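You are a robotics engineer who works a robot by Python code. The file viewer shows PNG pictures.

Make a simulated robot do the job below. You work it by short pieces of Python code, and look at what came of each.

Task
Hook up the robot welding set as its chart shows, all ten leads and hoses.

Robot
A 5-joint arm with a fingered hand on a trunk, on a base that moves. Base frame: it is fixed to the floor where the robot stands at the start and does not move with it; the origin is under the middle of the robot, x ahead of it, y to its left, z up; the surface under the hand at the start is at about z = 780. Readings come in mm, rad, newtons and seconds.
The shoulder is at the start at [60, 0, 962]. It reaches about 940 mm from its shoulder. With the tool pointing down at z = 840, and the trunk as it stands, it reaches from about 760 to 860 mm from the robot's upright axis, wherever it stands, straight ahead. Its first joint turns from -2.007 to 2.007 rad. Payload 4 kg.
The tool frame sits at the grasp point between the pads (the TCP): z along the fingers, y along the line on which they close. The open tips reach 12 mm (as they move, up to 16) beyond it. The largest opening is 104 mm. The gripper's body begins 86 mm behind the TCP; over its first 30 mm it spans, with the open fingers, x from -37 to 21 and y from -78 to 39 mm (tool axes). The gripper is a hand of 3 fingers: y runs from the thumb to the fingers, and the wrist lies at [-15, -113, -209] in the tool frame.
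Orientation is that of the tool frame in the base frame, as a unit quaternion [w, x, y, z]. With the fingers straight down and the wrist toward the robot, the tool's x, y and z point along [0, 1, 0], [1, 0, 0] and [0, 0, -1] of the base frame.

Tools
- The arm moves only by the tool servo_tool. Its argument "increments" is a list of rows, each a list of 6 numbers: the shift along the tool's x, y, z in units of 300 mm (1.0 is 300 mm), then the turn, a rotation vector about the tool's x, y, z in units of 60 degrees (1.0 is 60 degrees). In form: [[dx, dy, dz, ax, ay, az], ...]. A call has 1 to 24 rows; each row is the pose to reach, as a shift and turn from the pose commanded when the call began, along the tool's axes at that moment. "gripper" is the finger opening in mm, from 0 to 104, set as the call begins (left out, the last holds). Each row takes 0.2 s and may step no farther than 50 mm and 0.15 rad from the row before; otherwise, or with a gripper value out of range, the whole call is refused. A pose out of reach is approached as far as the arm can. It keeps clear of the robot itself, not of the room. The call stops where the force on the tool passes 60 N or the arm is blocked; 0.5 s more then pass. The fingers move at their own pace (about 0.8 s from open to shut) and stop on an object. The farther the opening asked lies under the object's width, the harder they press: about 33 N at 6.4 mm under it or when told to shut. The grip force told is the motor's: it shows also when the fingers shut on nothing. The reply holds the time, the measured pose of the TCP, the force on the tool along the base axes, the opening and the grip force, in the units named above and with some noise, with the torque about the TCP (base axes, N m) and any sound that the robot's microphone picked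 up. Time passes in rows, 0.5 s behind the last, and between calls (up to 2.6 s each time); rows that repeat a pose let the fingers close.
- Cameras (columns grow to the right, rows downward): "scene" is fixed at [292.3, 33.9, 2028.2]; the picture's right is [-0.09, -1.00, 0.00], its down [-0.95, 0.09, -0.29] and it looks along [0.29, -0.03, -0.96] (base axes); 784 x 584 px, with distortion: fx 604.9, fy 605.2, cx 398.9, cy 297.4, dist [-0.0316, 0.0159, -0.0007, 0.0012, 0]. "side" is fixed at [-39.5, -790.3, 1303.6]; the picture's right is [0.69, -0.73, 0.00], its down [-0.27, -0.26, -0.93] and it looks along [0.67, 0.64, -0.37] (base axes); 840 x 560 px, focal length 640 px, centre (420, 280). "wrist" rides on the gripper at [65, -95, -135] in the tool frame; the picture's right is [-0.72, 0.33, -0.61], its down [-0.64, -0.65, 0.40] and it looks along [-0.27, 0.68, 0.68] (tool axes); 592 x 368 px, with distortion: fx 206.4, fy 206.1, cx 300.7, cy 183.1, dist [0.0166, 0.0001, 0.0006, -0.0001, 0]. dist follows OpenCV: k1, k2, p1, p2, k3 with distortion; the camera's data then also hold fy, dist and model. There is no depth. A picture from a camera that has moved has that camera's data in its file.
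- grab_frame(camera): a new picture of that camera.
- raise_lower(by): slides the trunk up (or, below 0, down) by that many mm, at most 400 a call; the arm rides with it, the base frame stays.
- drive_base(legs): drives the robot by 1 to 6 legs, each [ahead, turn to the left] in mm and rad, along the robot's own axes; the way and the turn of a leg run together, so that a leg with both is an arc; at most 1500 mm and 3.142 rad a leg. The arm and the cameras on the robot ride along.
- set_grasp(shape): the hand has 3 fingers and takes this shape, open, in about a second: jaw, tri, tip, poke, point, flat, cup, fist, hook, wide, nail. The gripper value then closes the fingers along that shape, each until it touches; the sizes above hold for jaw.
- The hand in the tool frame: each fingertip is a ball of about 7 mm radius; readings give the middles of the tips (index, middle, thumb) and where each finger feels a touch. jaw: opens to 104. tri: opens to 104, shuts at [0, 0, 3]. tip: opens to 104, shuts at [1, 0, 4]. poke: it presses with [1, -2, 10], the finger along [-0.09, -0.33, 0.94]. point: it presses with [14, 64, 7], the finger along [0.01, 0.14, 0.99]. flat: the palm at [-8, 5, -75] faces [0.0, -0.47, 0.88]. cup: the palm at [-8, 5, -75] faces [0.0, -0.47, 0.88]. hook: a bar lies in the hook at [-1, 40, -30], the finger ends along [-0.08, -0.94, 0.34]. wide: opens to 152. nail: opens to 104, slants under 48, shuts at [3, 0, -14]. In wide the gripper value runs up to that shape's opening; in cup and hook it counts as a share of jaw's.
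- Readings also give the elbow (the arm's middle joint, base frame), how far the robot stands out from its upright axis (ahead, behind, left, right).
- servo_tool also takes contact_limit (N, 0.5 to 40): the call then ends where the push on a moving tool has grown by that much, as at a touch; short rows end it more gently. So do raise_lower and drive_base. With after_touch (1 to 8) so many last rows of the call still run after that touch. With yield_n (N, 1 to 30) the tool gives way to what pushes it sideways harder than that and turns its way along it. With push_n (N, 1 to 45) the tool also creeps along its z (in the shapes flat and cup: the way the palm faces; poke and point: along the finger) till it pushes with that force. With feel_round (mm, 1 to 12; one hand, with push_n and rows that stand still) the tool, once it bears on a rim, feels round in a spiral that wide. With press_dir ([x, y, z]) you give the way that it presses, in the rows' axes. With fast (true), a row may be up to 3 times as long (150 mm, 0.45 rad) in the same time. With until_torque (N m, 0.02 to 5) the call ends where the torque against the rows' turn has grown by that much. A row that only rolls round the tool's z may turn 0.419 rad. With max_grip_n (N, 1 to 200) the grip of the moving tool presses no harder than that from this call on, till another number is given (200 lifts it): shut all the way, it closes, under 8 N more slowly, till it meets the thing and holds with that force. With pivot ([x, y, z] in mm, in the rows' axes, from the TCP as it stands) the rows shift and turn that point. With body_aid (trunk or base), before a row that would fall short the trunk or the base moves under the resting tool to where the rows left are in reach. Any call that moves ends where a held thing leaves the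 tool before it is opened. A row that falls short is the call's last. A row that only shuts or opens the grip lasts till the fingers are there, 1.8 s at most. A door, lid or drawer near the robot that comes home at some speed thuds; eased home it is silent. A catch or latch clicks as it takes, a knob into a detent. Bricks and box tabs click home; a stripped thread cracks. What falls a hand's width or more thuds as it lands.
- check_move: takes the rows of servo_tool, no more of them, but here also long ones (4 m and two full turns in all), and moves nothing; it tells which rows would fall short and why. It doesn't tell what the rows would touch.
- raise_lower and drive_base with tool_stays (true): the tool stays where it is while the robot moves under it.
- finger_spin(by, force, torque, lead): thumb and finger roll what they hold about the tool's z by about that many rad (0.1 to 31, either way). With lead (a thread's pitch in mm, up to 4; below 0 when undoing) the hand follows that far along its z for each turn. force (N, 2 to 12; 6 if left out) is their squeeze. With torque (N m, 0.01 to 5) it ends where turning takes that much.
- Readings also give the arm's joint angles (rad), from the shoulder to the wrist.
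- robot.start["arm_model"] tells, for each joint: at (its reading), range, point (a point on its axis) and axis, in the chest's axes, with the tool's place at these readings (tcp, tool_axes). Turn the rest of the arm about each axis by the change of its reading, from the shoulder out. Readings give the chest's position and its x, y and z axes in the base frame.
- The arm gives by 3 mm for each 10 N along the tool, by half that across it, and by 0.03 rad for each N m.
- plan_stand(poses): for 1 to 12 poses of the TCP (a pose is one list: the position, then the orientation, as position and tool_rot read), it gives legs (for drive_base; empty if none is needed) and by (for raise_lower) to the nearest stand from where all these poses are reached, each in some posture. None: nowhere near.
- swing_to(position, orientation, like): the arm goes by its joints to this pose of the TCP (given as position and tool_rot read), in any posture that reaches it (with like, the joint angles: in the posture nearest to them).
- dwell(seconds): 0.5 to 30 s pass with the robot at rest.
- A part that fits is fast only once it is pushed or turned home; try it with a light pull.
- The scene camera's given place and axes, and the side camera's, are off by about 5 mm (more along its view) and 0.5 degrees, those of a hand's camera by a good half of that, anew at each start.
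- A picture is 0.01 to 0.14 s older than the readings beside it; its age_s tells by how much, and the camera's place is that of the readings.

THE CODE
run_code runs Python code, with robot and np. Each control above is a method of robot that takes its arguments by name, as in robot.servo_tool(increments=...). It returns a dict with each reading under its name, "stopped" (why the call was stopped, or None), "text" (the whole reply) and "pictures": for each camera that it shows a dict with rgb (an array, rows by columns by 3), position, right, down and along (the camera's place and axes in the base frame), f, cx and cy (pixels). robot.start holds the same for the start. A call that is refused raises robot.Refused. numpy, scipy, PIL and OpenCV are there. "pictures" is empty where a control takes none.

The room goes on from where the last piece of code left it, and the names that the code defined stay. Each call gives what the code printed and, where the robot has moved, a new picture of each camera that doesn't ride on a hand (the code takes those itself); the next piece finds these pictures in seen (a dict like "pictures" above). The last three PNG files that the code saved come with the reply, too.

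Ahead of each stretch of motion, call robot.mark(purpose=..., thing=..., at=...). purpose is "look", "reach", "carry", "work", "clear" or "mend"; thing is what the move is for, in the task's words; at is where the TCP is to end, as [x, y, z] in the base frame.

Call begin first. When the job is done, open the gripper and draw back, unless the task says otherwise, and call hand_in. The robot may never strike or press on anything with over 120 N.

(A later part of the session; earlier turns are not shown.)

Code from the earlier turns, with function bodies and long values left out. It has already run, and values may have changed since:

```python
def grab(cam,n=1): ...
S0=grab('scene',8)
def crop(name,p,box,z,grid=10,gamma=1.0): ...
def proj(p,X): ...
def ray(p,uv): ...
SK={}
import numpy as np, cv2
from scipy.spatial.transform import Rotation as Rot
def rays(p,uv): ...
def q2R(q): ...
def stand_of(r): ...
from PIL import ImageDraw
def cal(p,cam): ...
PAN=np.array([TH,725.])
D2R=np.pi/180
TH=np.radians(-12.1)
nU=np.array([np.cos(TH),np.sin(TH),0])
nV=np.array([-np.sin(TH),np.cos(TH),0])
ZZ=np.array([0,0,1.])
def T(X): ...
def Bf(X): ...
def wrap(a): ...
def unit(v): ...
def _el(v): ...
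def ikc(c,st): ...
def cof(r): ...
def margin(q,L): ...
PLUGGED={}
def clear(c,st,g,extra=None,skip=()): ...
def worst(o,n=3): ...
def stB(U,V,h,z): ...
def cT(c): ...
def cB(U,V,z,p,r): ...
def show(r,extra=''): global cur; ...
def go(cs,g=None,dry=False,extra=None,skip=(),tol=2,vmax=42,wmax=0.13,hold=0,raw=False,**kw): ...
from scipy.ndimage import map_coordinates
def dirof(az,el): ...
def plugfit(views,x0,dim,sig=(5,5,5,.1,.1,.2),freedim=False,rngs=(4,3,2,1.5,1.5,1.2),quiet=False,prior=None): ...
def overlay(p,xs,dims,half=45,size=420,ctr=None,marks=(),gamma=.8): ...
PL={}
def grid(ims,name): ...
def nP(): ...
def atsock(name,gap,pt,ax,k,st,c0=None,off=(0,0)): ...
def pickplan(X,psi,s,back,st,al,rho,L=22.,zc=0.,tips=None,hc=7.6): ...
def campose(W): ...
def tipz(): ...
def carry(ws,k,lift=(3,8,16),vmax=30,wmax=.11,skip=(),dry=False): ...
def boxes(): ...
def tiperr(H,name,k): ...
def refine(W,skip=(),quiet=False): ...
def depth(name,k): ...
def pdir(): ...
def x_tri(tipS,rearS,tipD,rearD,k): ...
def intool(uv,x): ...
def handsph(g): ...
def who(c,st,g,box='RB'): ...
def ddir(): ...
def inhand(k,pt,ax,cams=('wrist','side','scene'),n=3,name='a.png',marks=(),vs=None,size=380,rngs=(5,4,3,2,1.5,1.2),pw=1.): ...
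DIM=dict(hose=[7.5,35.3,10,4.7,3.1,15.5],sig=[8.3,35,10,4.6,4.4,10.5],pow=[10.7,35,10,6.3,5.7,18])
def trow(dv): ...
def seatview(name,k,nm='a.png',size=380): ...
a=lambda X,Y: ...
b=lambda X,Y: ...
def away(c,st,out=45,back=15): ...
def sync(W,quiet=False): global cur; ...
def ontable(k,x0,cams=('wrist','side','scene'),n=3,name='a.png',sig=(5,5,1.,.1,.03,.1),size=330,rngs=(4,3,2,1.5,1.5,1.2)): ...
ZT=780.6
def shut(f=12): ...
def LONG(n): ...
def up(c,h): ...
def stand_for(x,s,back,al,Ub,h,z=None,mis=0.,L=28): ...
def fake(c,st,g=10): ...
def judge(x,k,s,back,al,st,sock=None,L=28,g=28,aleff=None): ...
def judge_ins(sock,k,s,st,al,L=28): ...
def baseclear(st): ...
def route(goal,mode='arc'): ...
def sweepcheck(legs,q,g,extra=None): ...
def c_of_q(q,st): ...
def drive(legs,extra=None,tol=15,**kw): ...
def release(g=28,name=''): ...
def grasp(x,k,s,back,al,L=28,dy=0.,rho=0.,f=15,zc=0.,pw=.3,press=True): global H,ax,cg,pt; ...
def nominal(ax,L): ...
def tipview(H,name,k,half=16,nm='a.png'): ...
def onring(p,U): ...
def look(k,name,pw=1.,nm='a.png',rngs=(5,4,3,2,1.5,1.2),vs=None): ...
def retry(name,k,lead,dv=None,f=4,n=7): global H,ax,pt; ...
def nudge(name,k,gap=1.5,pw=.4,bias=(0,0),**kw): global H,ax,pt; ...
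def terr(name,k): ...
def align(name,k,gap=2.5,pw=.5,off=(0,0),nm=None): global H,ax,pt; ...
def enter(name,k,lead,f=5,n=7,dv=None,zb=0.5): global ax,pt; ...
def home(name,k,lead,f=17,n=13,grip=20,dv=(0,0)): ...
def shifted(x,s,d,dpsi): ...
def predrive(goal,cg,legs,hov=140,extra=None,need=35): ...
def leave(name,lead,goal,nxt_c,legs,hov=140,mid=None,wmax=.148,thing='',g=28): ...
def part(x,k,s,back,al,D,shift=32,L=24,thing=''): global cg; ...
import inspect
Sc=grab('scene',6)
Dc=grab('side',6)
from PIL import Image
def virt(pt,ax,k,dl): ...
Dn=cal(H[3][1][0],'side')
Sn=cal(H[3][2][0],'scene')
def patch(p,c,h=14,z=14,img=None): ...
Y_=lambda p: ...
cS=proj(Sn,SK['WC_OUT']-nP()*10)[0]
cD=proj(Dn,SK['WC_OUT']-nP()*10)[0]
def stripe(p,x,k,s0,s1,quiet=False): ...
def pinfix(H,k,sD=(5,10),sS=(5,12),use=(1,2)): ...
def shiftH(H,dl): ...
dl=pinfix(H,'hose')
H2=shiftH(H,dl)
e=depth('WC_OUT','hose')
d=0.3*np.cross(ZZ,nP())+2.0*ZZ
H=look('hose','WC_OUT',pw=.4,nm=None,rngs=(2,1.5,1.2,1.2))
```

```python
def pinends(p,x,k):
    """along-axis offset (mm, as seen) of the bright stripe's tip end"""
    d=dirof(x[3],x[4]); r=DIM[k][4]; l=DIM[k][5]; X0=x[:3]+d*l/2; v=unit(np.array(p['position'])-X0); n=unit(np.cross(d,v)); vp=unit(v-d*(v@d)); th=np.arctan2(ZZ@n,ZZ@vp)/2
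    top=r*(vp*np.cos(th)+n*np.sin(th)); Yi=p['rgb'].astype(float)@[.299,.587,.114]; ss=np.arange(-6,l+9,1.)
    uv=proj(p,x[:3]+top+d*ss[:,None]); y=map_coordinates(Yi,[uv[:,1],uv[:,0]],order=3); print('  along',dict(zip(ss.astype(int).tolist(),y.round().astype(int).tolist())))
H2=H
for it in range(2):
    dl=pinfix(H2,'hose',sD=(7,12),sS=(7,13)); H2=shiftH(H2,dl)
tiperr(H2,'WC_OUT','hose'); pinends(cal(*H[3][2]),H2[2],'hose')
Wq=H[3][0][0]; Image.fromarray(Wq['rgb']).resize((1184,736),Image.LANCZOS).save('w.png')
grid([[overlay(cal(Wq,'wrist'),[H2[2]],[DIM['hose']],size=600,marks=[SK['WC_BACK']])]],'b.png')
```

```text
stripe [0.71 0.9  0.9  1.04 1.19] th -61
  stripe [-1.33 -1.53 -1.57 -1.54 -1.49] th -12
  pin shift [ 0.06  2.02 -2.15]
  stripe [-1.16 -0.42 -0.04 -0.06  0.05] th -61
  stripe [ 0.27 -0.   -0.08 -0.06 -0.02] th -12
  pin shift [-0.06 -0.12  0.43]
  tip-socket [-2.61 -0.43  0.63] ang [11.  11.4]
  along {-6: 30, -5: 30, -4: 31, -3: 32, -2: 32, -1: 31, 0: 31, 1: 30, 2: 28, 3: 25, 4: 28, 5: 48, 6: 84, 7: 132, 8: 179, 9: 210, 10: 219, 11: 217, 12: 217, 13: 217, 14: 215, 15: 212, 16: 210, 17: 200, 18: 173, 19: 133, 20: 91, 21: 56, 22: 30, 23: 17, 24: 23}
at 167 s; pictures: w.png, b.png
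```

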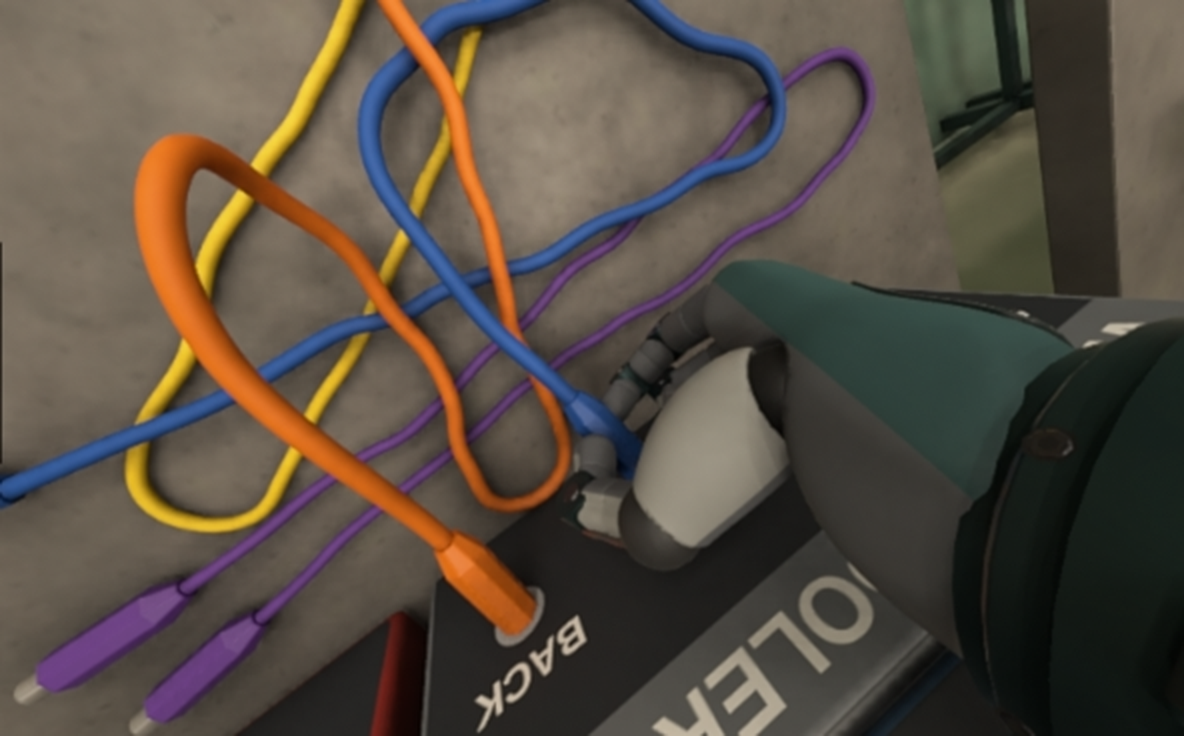

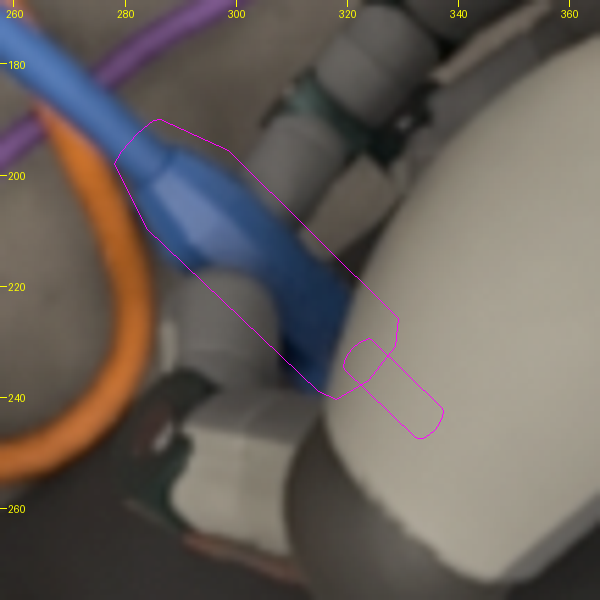

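```python
H=shiftH(H2,dirof(*H2[2][3:5])*3.3); print(terr('WC_OUT','hose'))
sync(H[3][0][0],True); P=np.array(cur['position']); R=q2R(cur['tool_rot'])
ax=R.T@dirof(*H[2][3:5]); pt=R.T@(H[2][:3]-P); L_=26.
pin=pt-L_*ax; print(pin,ax)
st=stand_of(cur); c0=cof(cur)
axg=Rot.from_rotvec([0,26*D2R,0]).apply(ax); ptg=pin+L_*axg
c1=atsock('WC_OUT',-0.7,ptg,axg,'hose',st,c0=c0,off=(0,.5)); print(cT(c0),cT(c1))
cs=[c0]*3+[c0+(c1-c0)*t for t in (.08,.22,.4,.6,.78,.92,1,1)]
go(cs,raw=True,tol=-3,skip=('WC_OUT',),push_n=4,press_dir=pdir())
pt,ax=ptg,axg; print(depth('WC_OUT','hose'))
H=look('hose','WC_OUT',pw=1,nm=None,rngs=(4,3,2,1.5,1.2,1.2)); tipview(H,'WC_OUT','hose')
```

```text
[0.57 0.19 1.28]
[  3.01  -1.86 -15.8 ] [-1.   -0.09 -0.  ]
[ 690.57  434.88  821.43   80.55 -123.88] [ 691.59  442.68  830.58   72.06 -130.24]
rows 11 clear [('PS', 11.6), ('table', 27.7), ('WC_BACK', 30.8), ('tips', 36.8)] margin 0.16
t 169.7 stop None c [ 694.03  441.69  829.2    72.58 -130.11] st [ -10.48  660.48   56.68 1060.8 ] F [-2.4  -2.66 -3.9 ] g 7.8 19.2 
    touch : [[2.6, 4.6, -10.6], None, [2.9, -8.6, -13.4]]
    joints allow a turn about the tool's z of : [0.0, 0.0]
   err [ 2.45 -0.99 -1.38  0.52  0.13]
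[ 3.25 -1.09 -1.11]
  no rings
  fit face [711.4  450.36 843.75] az 0.4 el 5.4 roll -40 n [55, 22, 23] med 0.45 sd [0.21 0.3  0.67] [0.48 1.28] 
  in hand [-20.81  -7.48  -6.85] [-0.919, -0.16, 0.361] offset y,out [-2.08 -1.11] L 25.7
  tip-socket [3.82 0.33 4.42] ang [0.59 5.43]
at 170 s; pictures: scene, side, a.png
```

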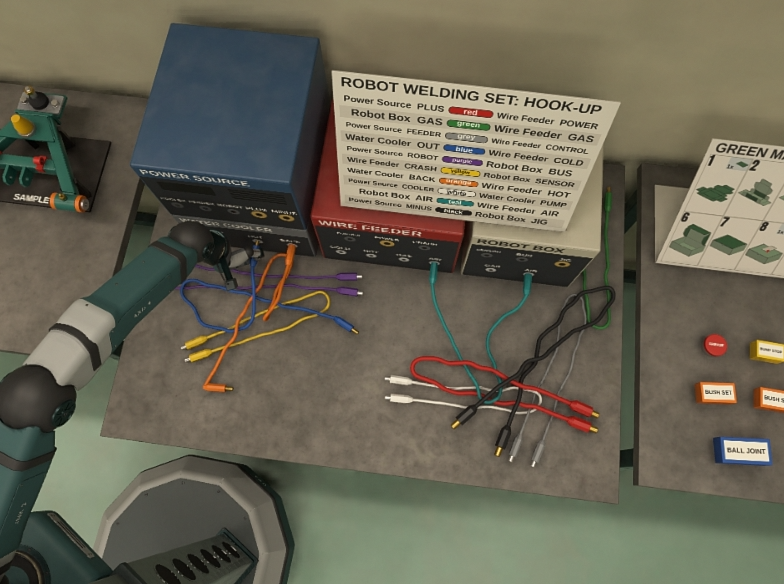

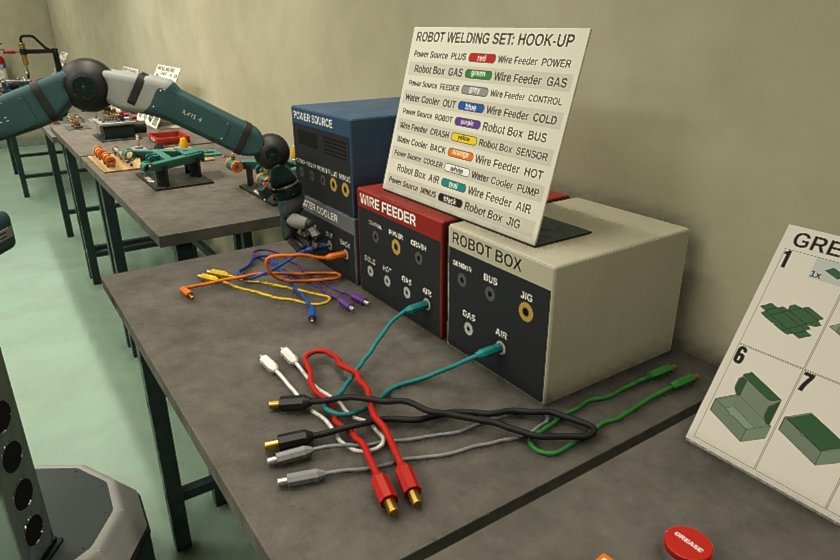

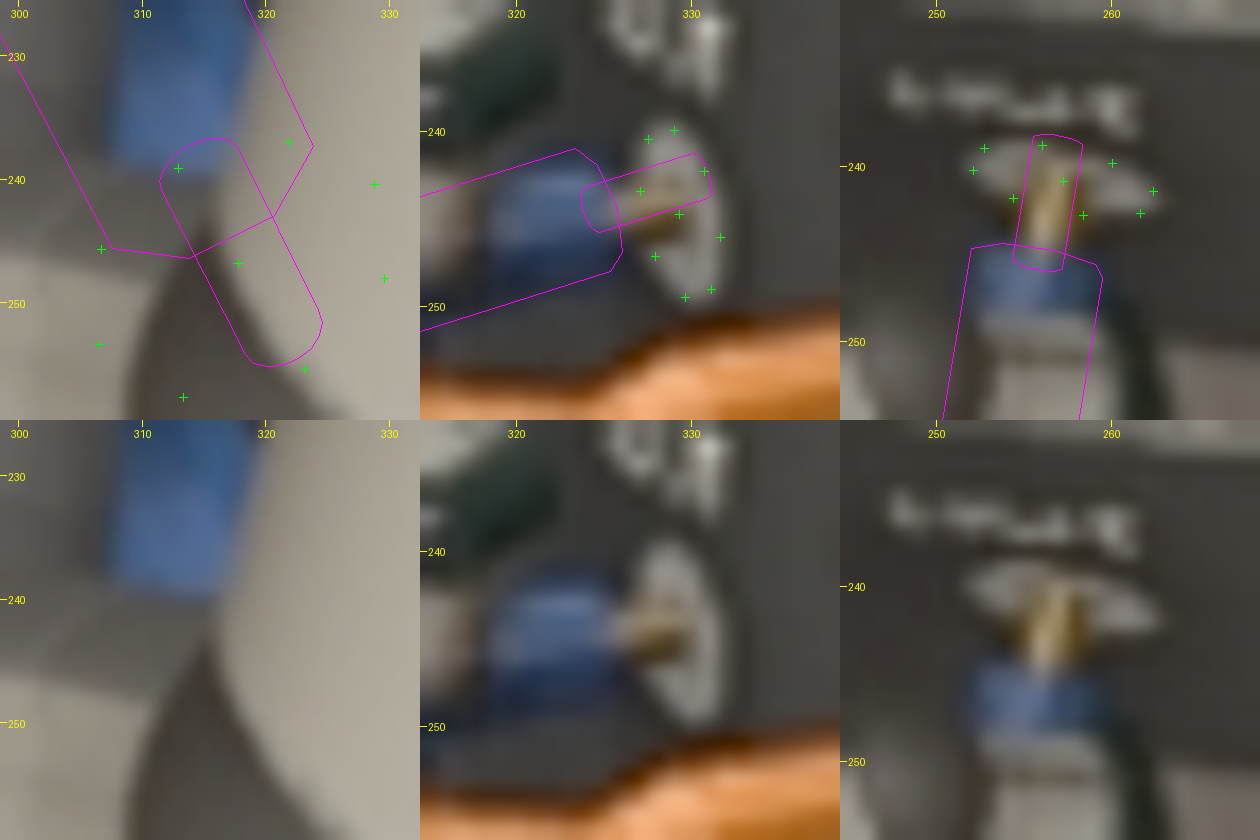

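```python
Wq,Dq,Sq=[cal(*v) for v in H[3]]
xi=np.r_[SK['WC_OUT']-nP()*12,PAN[0],0,H[2][5]]
ctr=SK['WC_OUT']-nP()*30
grid([[overlay(Wq,[xi],[DIM['hose']],half=45,size=480,ctr=ctr,gamma=.7),overlay(Dq,[xi],[DIM['hose']],half=45,size=480,ctr=ctr,gamma=.7),overlay(Sq,[xi],[DIM['hose']],half=45,size=480,ctr=ctr,gamma=.7)],
      [overlay(p,[],[],half=45,size=480,ctr=ctr,gamma=.7) for p in (Wq,Dq,Sq)]],'a.png'); print(cur['fingertips'],cur['ft_torque'] if 'ft_torque' in cur else cur.keys())
```

```text
[[2.7, 10.5, -14.7], [-8.0, -2.1, -58.7], [3.1, -13.1, -15.2]] dict_keys(['stopped', 'text', 't', 'position', 'tool_rot', 'ft_force', 'wrist_torque', 'gripper_width', 'finger_force', 'shape', 'fingertips', 'touch', 'joint angles', 'elbow', "joints allow a turn about the tool's z of", 'trunk travel left (down, up)', 'robot x, y, heading', 'stands out', 'chest position', 'chest axes', 'pictures'])
at 170 s; pictures: a.png
```

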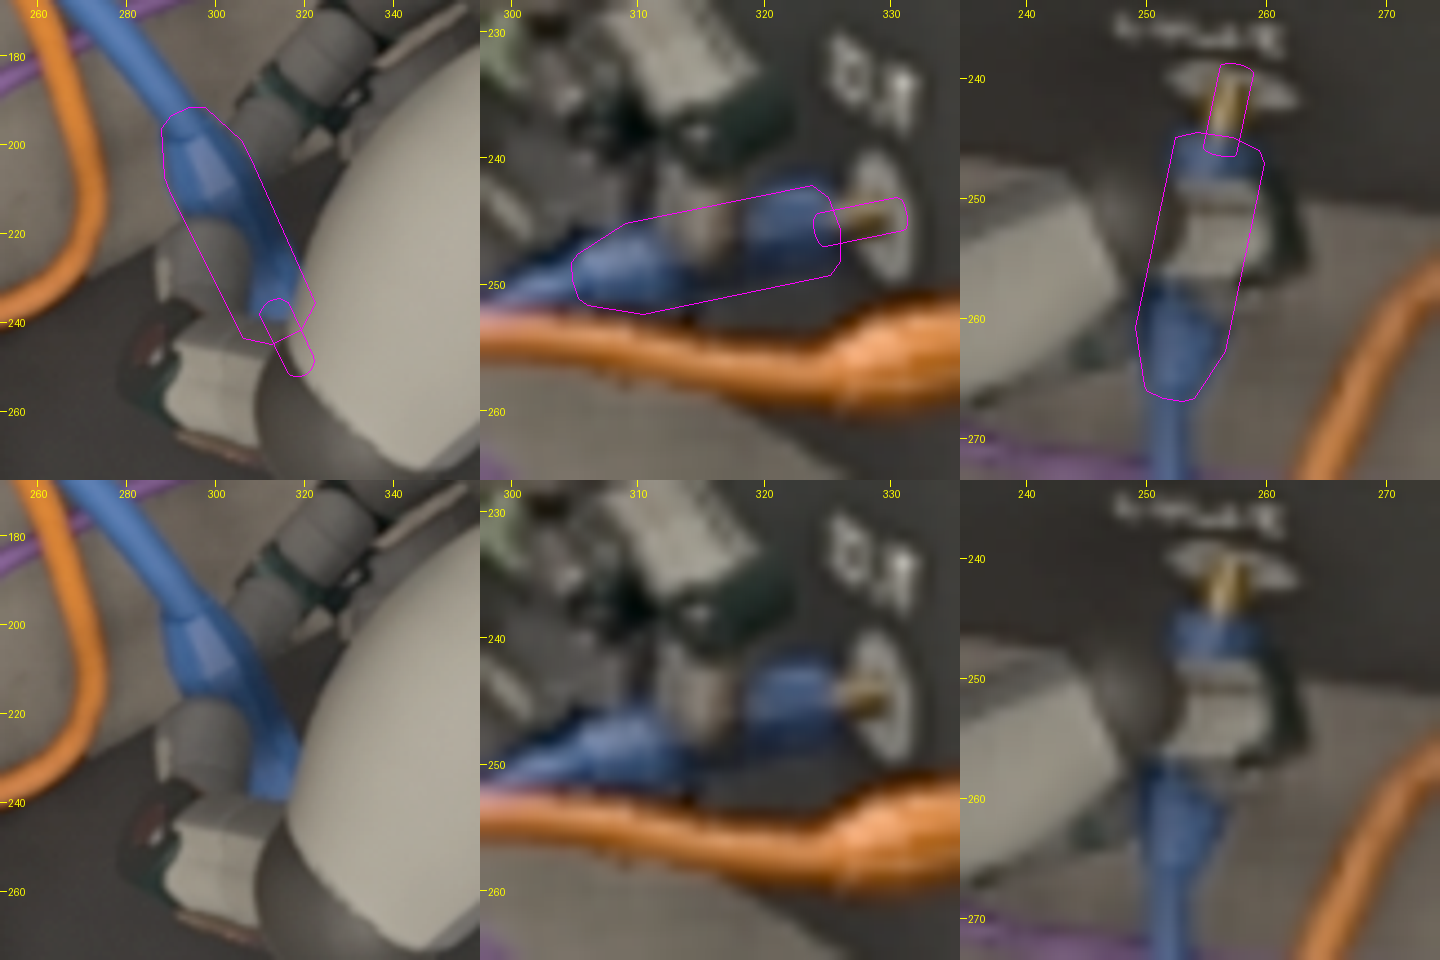

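```python
P=np.array(cur['position']); R=q2R(cur['tool_rot']); pt=R.T@(xi[:3]+ZZ*1.5-P); ax=R.T@nP()
ok=home('WC_OUT','hose','blue',f=17,n=16,dv=(-.8,-1.6)); print(ok); seatview('WC_OUT','hose')
```

```text
t 173.1 stop None c [ 708.32  442.3   828.9    72.55 -129.6 ] st [ -11.95  659.24   56.68 1061.8 ] F [-16.18  -4.69  -0.7 ] g 9.0 20.0 
    mean force : [-10.99, -0.3, -1.61]
    touch : [[1.6, 4.9, -12.3], None, [4.3, -9.1, -15.1]]
    joints allow a turn about the tool's z of : [0.0, 0.0]
    heard : snap
depth [18.26  0.67  1.26] [[2.7, 10.5, -14.7], [-8.0, -2.1, -58.7], [5.4, -14.2, -15.6]]
True
at 173 s; pictures: scene, side, a.png
```

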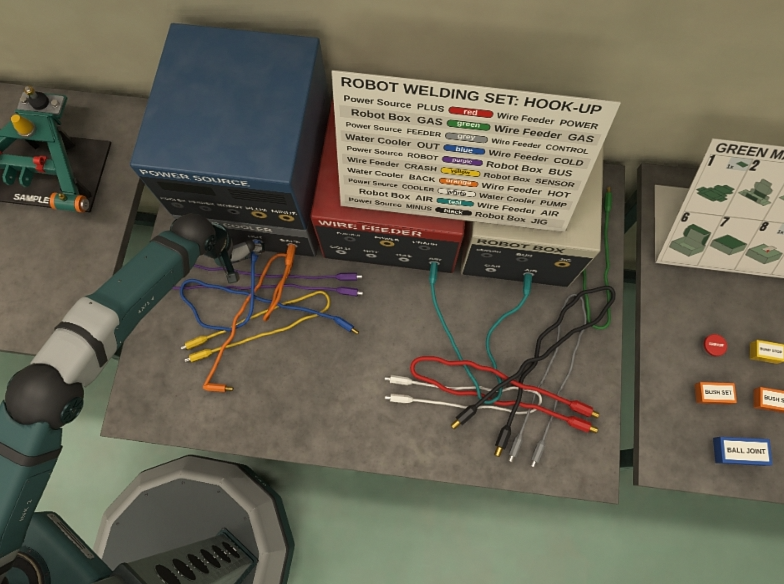

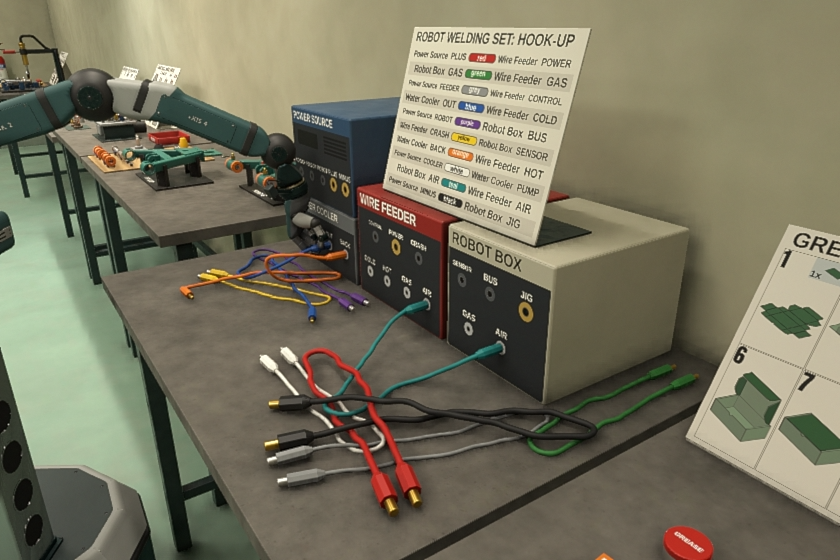

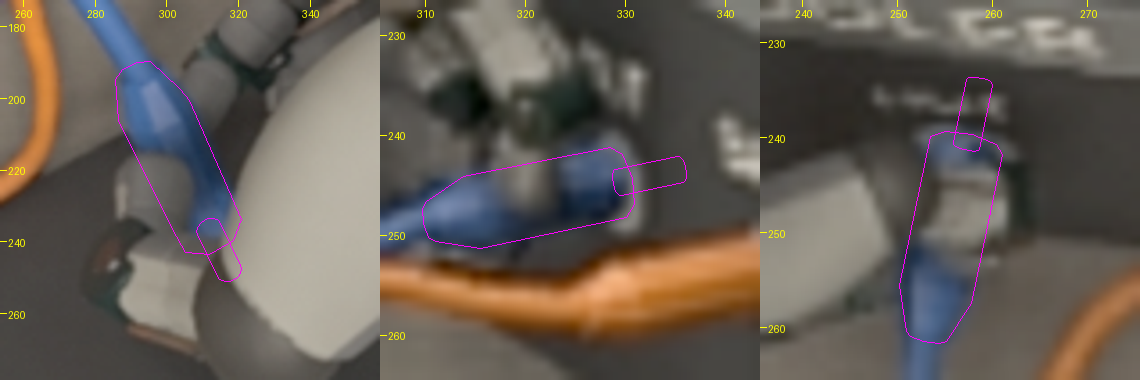

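```python
def room(sock,k,s,al,phi,plugged,L=26,dist=None,zc=None,g=12):
    global PLUGGED
    old=dict(PLUGGED); out=[]
    try:
        PLUGGED.update({n:'x' for n in plugged}); PLUGGED.pop(sock,None)
        S=T(SK[sock]); dist=dist or 700; zc=zc or S[2]+230
        U=S[0]-dist*np.cos(phi*D2R); V=S[1]-dist*np.sin(phi*D2R); st=stB(U,V,phi,zc)
        a=np.array([s*np.cos(al*D2R),0,np.sin(al*D2R)]); p=np.array([3,-1.5,-15.])+L*a
        c=atsock(sock,-DIM[k][5],p,a,k,st)
        w=worst(clear(c,st,g,skip=(sock,))[0],3); w2=worst(clear(c,st,28,skip=(sock,))[0],1); q,R,re=ikc(c,st)[:3]
        return 'phi %d al %d reach %.0f marg %.2f'%(phi,al,re,margin(q,re)),w,w2
    finally:
        PLUGGED.clear(); PLUGGED.update(old)
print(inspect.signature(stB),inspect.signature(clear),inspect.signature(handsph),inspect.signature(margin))
for s in (-1,1):
  for phi in (-30,-15,0,15,30):
    print('PLUS s',s,*room('PS_PLUS','pow',s,30,phi,['PS_ROBOT','PS_MINUS']))
for s in (-1,1):
  for phi in (-20,0,20):
    print('RB_GAS s',s,*room('RB_GAS','hose',s,30,phi,['RB_BUS','RB_JIG']))
for s in (-1,1):
  for phi in (-20,0,20):
    print('COLD s',s,*room('WF_COLD','hose',s,30,phi,['WF_HOT']))
    print('HOT s',s,*room('WF_HOT','hose',s,30,phi,['WF_COLD']))
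    print('GAS s',s,*room('WF_GAS','hose',s,30,phi,['WF_HOT']))
```

```text
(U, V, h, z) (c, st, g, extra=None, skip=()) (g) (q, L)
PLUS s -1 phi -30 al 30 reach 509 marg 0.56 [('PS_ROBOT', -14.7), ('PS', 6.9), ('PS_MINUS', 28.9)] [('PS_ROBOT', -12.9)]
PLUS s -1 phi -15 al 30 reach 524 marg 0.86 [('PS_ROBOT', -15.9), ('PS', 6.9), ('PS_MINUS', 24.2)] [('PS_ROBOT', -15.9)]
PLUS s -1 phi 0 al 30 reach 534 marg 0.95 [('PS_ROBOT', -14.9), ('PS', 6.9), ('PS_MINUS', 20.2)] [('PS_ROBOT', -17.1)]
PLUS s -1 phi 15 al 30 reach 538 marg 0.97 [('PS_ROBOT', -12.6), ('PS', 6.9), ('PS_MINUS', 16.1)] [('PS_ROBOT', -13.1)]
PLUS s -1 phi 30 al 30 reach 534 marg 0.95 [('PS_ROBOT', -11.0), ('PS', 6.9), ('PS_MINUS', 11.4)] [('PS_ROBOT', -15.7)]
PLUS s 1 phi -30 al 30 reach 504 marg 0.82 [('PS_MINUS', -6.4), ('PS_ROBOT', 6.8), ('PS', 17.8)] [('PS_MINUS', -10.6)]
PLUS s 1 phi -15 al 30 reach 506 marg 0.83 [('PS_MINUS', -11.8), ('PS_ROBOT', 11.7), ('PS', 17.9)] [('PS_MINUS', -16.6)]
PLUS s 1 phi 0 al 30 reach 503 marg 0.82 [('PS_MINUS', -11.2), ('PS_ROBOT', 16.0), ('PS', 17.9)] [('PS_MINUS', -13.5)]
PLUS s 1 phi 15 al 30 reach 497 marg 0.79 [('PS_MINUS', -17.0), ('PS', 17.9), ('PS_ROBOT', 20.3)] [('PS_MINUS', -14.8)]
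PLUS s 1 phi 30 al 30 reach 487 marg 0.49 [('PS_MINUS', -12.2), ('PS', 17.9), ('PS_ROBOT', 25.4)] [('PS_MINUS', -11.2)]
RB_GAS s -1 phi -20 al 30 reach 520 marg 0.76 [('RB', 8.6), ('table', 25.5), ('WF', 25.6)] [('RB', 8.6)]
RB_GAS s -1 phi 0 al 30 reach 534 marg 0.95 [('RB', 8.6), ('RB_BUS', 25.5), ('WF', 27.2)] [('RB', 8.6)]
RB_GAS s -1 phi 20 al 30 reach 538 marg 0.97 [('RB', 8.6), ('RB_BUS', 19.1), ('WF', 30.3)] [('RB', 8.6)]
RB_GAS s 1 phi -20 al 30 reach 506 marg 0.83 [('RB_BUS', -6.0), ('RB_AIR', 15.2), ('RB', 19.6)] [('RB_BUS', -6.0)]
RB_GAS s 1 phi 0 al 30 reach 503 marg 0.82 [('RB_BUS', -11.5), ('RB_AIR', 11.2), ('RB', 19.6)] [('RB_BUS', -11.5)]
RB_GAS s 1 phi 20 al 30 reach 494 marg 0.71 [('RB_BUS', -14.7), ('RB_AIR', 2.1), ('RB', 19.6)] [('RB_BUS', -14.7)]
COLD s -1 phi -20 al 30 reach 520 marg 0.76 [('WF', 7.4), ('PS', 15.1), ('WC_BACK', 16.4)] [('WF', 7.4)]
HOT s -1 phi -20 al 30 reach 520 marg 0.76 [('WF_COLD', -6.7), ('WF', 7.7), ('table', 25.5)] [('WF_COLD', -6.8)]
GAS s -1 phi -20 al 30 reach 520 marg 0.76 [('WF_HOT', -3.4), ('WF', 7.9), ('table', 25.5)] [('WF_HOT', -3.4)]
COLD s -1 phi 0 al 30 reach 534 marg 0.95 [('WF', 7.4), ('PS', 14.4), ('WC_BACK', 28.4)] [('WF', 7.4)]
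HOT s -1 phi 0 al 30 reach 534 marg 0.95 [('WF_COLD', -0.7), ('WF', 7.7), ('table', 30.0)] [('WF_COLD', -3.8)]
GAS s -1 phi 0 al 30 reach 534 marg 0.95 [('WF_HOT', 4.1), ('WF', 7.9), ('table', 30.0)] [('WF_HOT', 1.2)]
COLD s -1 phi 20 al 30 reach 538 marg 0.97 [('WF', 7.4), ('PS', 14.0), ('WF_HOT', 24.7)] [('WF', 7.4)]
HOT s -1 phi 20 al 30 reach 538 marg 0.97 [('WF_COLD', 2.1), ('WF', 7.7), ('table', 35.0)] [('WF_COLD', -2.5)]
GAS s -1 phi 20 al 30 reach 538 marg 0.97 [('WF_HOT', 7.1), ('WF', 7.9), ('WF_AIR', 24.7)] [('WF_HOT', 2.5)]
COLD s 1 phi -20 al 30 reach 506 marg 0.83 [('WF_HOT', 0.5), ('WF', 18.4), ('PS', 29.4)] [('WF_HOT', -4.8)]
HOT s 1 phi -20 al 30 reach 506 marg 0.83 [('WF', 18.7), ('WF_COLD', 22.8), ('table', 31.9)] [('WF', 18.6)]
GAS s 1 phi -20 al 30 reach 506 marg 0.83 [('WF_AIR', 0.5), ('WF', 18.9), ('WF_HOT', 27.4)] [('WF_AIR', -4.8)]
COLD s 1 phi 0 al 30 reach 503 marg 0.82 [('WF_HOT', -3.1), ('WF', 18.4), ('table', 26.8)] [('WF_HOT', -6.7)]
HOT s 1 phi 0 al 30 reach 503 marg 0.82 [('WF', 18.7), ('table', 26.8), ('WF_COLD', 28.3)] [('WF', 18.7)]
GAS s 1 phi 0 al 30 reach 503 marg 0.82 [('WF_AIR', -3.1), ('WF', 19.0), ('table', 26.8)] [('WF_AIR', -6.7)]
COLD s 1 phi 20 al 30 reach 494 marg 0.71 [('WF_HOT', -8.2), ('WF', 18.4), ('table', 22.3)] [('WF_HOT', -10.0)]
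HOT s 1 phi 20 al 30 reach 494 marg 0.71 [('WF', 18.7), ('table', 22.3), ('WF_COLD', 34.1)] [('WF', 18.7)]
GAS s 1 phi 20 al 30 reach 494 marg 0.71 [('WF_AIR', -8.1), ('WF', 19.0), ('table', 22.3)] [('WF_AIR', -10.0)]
at 173 s; pictures: none, as the robot has not moved
```

```python
Sc=cal(grab('scene',8),'scene'); Dc=cal(grab('side',8),'side')
def topview(p,box,z=ZT+8,res=2.,gamma=.8,step=50):
    """rectified view: U up, V left; box=(U0,U1,V0,V1)"""
    U0,U1,V0,V1=box; us=np.arange(U1,U0,-1/res); vs=np.arange(V1,V0,-1/res); VV,UU=np.meshgrid(vs,us)
    X=UU[...,None]*nU+VV[...,None]*nV+z*ZZ; uv=proj(p,X.reshape(-1,3)).reshape(*UU.shape,2).astype(np.float32)
    a=cv2.remap(np.asarray(p['rgb']).astype(np.float32),uv[...,0],uv[...,1],cv2.INTER_CUBIC); im=Image.fromarray((255*np.clip(a/255,0,1)**gamma).astype(np.uint8)); d=ImageDraw.Draw(im)
    for u in range(int(np.ceil(U0/step))*step,int(U1)+1,step):
        d.text((2,(U1-u)*res-5),str(u),fill='yellow')
        for v in range(int(np.ceil(V0/step))*step,int(V1)+1,step):
            X_,Y_=(V1-v)*res,(U1-u)*res; d.line([X_-3,Y_,X_+3,Y_],fill='cyan'); d.line([X_,Y_-3,X_,Y_+3],fill='cyan')
    for v in range(int(np.ceil(V0/step))*step,int(V1)+1,step): d.text(((V1-v)*res-8,2),str(v),fill='yellow')
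    return im
topview(Sc,(280,740,100,720),res=2).save('a.png')
print(np.round(handsph(28)[0] if isinstance(handsph(28),tuple) else handsph(28),0))
print({k:(T(v[:3]).round(0),round(np.degrees(v[3]-TH))) for k,v in PL.items()})
```

```text
[[   2.   21.  -15.    7.]
 [  -9.   -4.  -48.    7.]
 [   2.  -22.  -15.    7.]
 [   2.   29.  -17.    8.]
 [   2.   34.  -19.    8.]
 [   3.   40.  -21.    8.]
 [   3.   40.  -21.    8.]
 [   6.   41.  -32.    8.]
 [   8.   43.  -44.    8.]
 [   8.   43.  -44.    9.]
 [   9.   38.  -56.    9.]
 [  11.   32.  -68.    9.]
 [  12.   27.  -80.    9.]
 [   2.  -29.  -17.    8.]
 [   1.  -36.  -18.    8.]
 [   1.  -43.  -19.    8.]
 [   1.  -43.  -19.   10.]
 [   1.  -45.  -32.   10.]
 [   0.  -47.  -44.   10.]
 [   0.  -48.  -57.   10.]
 [   0.  -48.  -57.   14.]
 [   0.  -38.  -72.   14.]
 [   0.  -28.  -88.   14.]
 [  -6.    3.  -31.    8.]
 [ -10.   18.  -30.    8.]
 [ -14.   32.  -28.    8.]
 [ -14.   32.  -28.    9.]
 [ -16.   31.  -45.    9.]
 [ -18.   30.  -61.    9.]
 [ -20.   29.  -78.    9.]
 [ -17.   18.  -90.   21.]
 [ -17.    1.  -98.   21.]
 [ -17.  -16. -106.   21.]
 [ -17.  -33. -114.   21.]
 [ -17.  -50. -122.   21.]
 [   2.   18.  -90.   21.]
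 [   2.    1.  -98.   21.]
 [   2.  -16. -106.   21.]
 [   2.  -33. -114.   21.]
 [   2.  -50. -122.   21.]
 [ -15.  -68. -148.   38.]
 [ -15.  -79. -163.   38.]
 [ -15.  -90. -178.   38.]
 [ -15. -113. -209.   45.]
 [  66. -100. -140.   12.]
 [  70. -110. -150.   13.]
 [  58. -104. -150.    7.]
 [  45. -103. -158.    7.]
 [  33. -101. -167.    7.]
 [  20. -100. -175.    7.]]
{'teal2': (array([542.,  69., 789.]), 93), 'teal1': (array([708., -81., 789.]), -42), 'blue1': (array([561., 210., 789.]), -110), 'purple2': (array([650., 226., 789.]), -93), 'purple1': (array([685., 230., 789.]), -90), 'black1': (array([403., -19., 790.]), 136), 'black2': (array([ 362., -107.,  791.]), 162), 'grey1': (array([ 349., -130.,  788.]), 162), 'orange1': (array([414., 318., 789.]), -151), 'white1': (array([472., 129., 789.]), 92), 'yellow2': (array([464., 556., 789.]), 117), 'orange2': (array([440., 281., 789.]), -144), 'blue2': (array([531., 205., 789.]), -102)}
at 173 s; pictures: a.png
```

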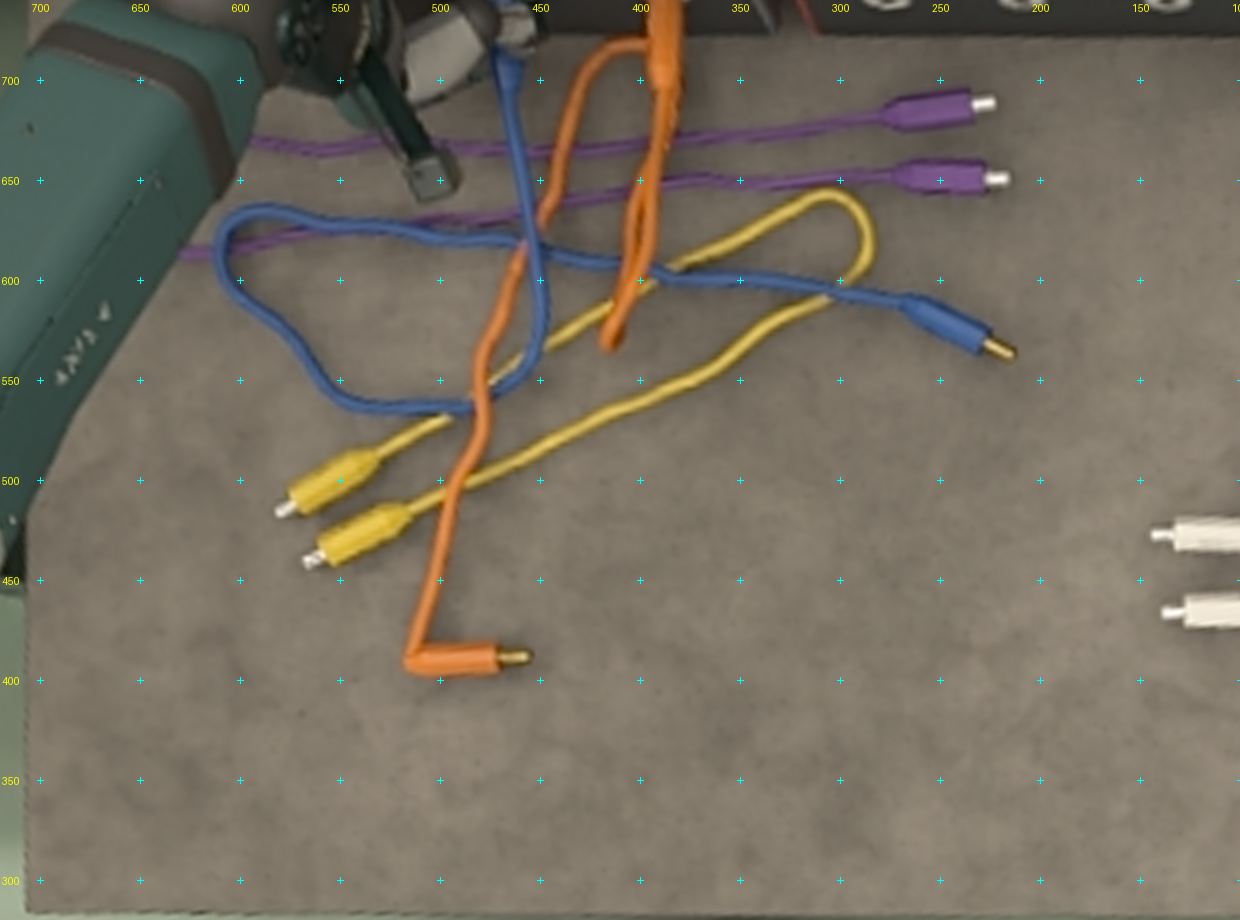

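```python
def xT(U,V,psi,k): return np.r_[Bf([U,V,ZT+DIM[k][0]]),psi*D2R+TH,0,0]
def pr(x): return np.r_[T(x[:3]),np.degrees(wrap(x[3]-TH)),np.degrees(x[4:])].round(1)
XP={}
XP['purple2']=ontable('sig',xT(651,228,-91,'sig'),cams=('side','scene'),name='a.png')
XP['purple1']=ontable('sig',xT(688,233,-85,'sig'),cams=('side','scene'),name='b.png')
XP['blue1']=ontable('hose',xT(571,226,-116,'hose'),cams=('side','scene'),name=None)
XP['orange2']=ontable('hose',xT(411,471,-88,'hose'),cams=('side','scene'),name=None)
for k_,v_ in XP.items(): print(k_,pr(v_))
st=stand_of(cur)
for al_ in (25,30,35): judge(XP['purple2'],'sig',-1,False,al_,st,sock='PS_ROBOT',L=25)
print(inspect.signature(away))
```

```text
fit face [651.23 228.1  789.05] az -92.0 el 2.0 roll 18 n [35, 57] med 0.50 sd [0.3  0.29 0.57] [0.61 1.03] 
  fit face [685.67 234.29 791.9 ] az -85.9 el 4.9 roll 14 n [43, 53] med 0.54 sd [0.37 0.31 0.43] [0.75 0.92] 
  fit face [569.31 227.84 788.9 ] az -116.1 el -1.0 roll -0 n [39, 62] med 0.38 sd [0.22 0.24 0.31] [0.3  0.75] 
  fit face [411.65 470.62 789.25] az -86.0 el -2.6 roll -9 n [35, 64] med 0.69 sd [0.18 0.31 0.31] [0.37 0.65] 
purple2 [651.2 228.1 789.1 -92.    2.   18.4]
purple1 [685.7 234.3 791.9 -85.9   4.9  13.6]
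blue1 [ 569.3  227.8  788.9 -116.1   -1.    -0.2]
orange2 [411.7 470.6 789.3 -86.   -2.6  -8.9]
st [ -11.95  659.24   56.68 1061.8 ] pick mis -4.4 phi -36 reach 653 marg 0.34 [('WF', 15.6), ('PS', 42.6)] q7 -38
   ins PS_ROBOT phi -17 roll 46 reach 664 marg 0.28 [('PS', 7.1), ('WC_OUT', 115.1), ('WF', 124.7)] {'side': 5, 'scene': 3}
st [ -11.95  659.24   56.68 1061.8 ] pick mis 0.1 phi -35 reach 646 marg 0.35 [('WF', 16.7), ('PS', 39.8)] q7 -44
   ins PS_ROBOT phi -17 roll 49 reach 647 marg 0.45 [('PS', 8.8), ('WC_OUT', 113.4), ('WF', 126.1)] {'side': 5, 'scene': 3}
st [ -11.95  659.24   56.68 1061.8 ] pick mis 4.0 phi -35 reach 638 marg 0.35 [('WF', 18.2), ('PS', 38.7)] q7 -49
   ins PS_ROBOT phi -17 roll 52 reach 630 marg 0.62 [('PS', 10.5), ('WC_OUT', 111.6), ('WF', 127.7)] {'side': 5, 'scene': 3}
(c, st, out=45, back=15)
at 173 s; pictures: a.png, b.png
```

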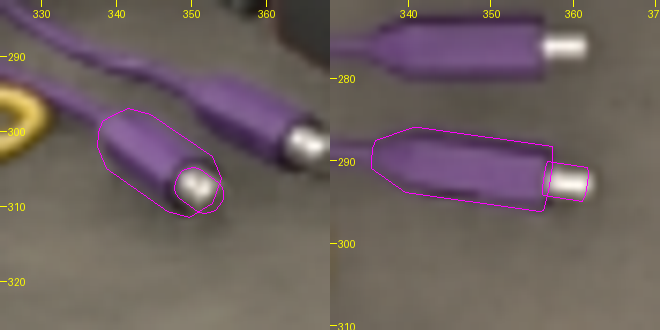

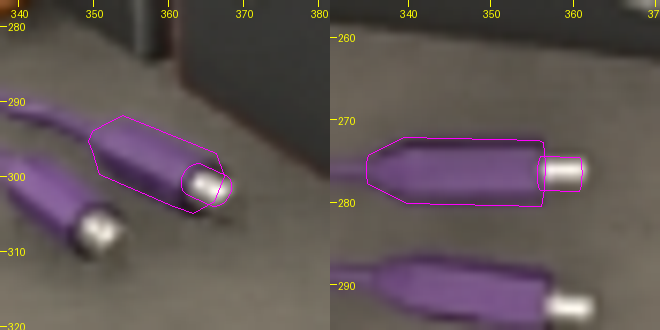

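```python
x=XP['purple2']; st=stand_of(cur)
cg=pickplan(np.r_[x[:2],ZT+8.5],x[3],-1,False,st,33*D2R,0,L=30,hc=8.8)[0]
yh=-np.cross(dirof(x[3],0),ZZ); ch=cg+np.r_[yh*(16.5-21)+ZZ*42,0,0]; print(cT(ch))
c0=cof(cur); w2=cB(632,425,925,66,-95); w3=cB(630,300,905,54,-55)
ws=[away(c0,st,25,5),away(c0,st,55,20),w2,w3,up(ch,25),ch]
go(ws,skip=('WC_OUT',),dry=True)
release(28,'blue plug in Water Cooler OUT'); c0=cof(cur); st=stand_of(cur)
robot.mark(purpose='reach',thing='purple lead plug',at=cg[:3].tolist())
go([away(c0,st,25,5),away(c0,st,55,20),w2,w3,up(ch,25),ch],skip=('WC_OUT',),wmax=.148,tol=0)
x=ontable('sig',x); print(pr(x)); x1=ontable('sig',XP['purple1'],name='b.png'); print(pr(x1))
```

```text
[648.16 248.81 820.14  42.05 -47.18]
rows 18 clear [('PS', 11.0), ('WF', 28.6), ('table', 42.6), ('tips', 43.8)] margin 0.35
t 174.1 stop None c [ 707.64  445.02  830.1    72.31 -129.65] st [  -9.43  661.31   56.79 1062.3 ] F [ 0.81 -0.44  0.  ] g 30.3 0.1 
    joints allow a turn about the tool's z of : [0.0, 0.0]
rows 17 clear [('PS', 11.5), ('WF', 21.0), ('table', 35.5), ('tips', 43.8)] margin 0.35
t 177.9 stop None c [650.15 247.07 818.5   42.14 -46.83] st [  -9.49  661.1    56.68 1062.3 ] F [ 0.   0.  -0.2] g 27.4 0.0 
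    joints allow a turn about the tool's z of : [0.0, 0.0]
   err [ 2.   -1.73 -1.64  0.09  0.35]
  fit face [650.91 228.22 788.84] az -93.5 el 6.2 roll 10 n [110, 32, 48] med 0.79 sd [0.14 0.24 0.19] [0.41 0.44] 
  sync [-1.23  0.06 -0.57]
[650.9 228.2 788.8 -93.5   6.2  10.1]
  fit face [687.94 234.17 788.94] az -82.1 el 0.8 roll 14 n [92, 36, 34] med 0.58 sd [0.18 0.23 0.21] [0.42 0.42] 
  sync [0. 0. 0.]
[687.9 234.2 788.9 -82.1   0.8  14.2]
at 178 s; pictures: scene, side, a.png, b.png
```

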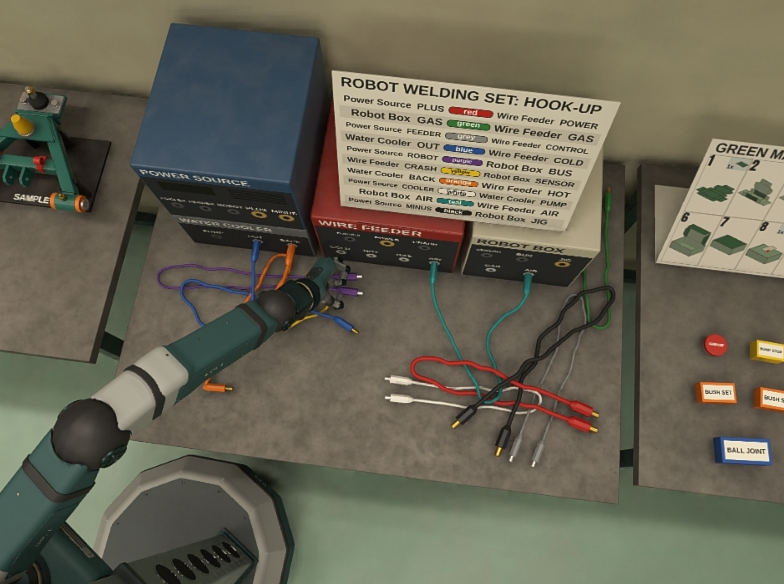

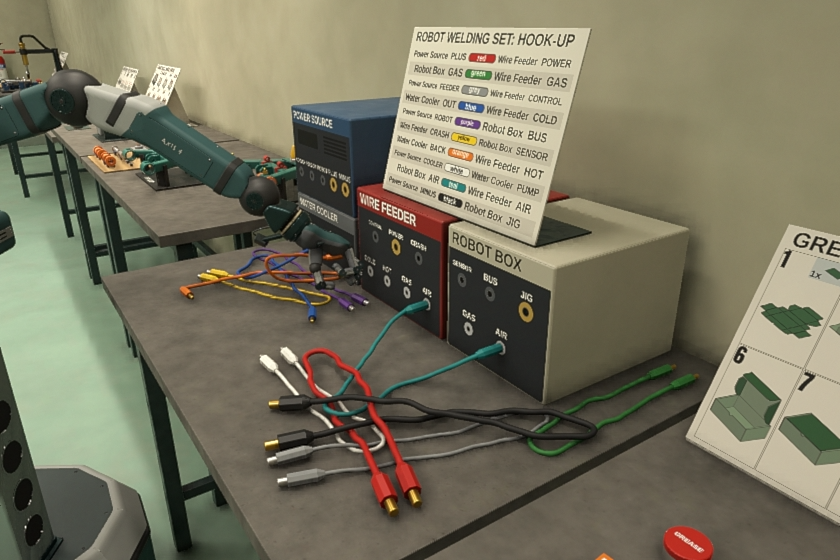

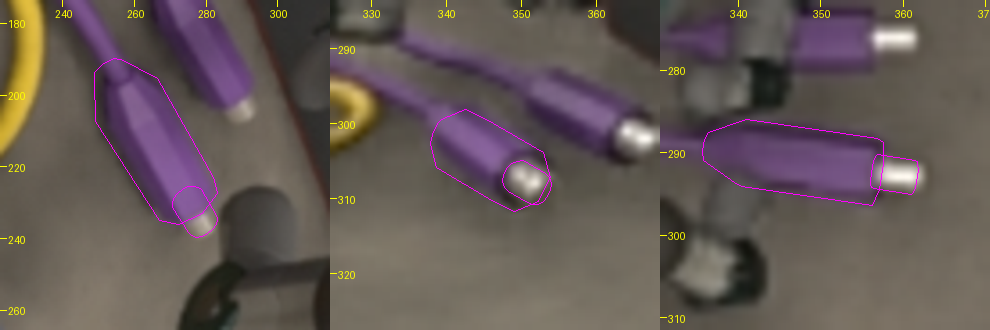

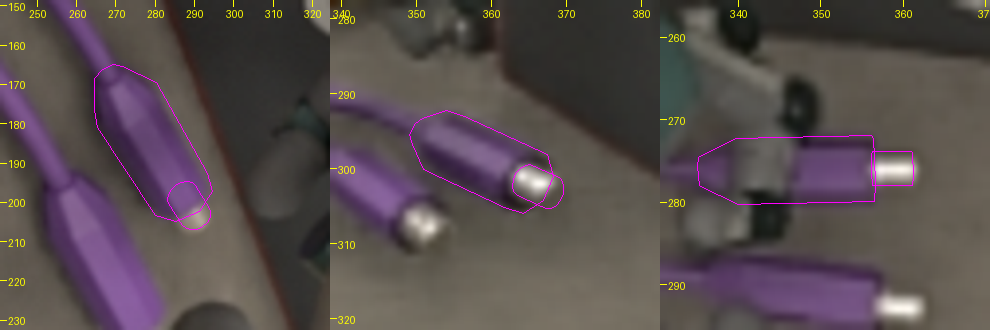

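```python
raw=[(grab(c_,4),c_) for c_ in ('wrist','side','scene')]; vs=[(cal(p_,c_),cur) for p_,c_ in raw]
for xx in (x,x1):
    xx=xx.copy(); xx[4]=0
    r_=plugfit(vs,xx,DIM['sig'],sig=(5,5,1.,.1,.02,.3),freedim=True,rngs=(3,2,1.5,1.5,1.2)); print(r_)
Wq=vs[0][0]; Image.fromarray(Wq['rgb']).resize((1184,736),Image.LANCZOS).save('w.png')
crop('a.png',Wq,(230,150,320,250),9,10,.8)
print(T(Wq['position']))
```

```text
fit face [650.57 228.19 789.52] az -92.8 el 4.1 roll 8 n [118, 37, 53] med 0.58 sd [0.14 0.27 0.2 ] [0.52 0.59] [ 7.97 38.11  9.42  2.34  2.94 11.87]
[683.95  86.75 789.52  -1.83   0.07   0.13   7.97  38.11   9.42   2.34   2.94  11.87]
  fit face [686.49 235.03 789.75] az -84.1 el 2.4 roll 9 n [98, 46, 37] med 0.36 sd [0.18 0.28 0.19] [0.65 0.62] [ 7.6  35.11  9.99  4.    2.79 11.9 ]
[720.5   85.91 789.75  -1.68   0.04   0.16   7.6   35.11   9.99   4.     2.79  11.9 ]
[549.61 374.29 898.22]
at 178 s; pictures: w.png, a.png
```

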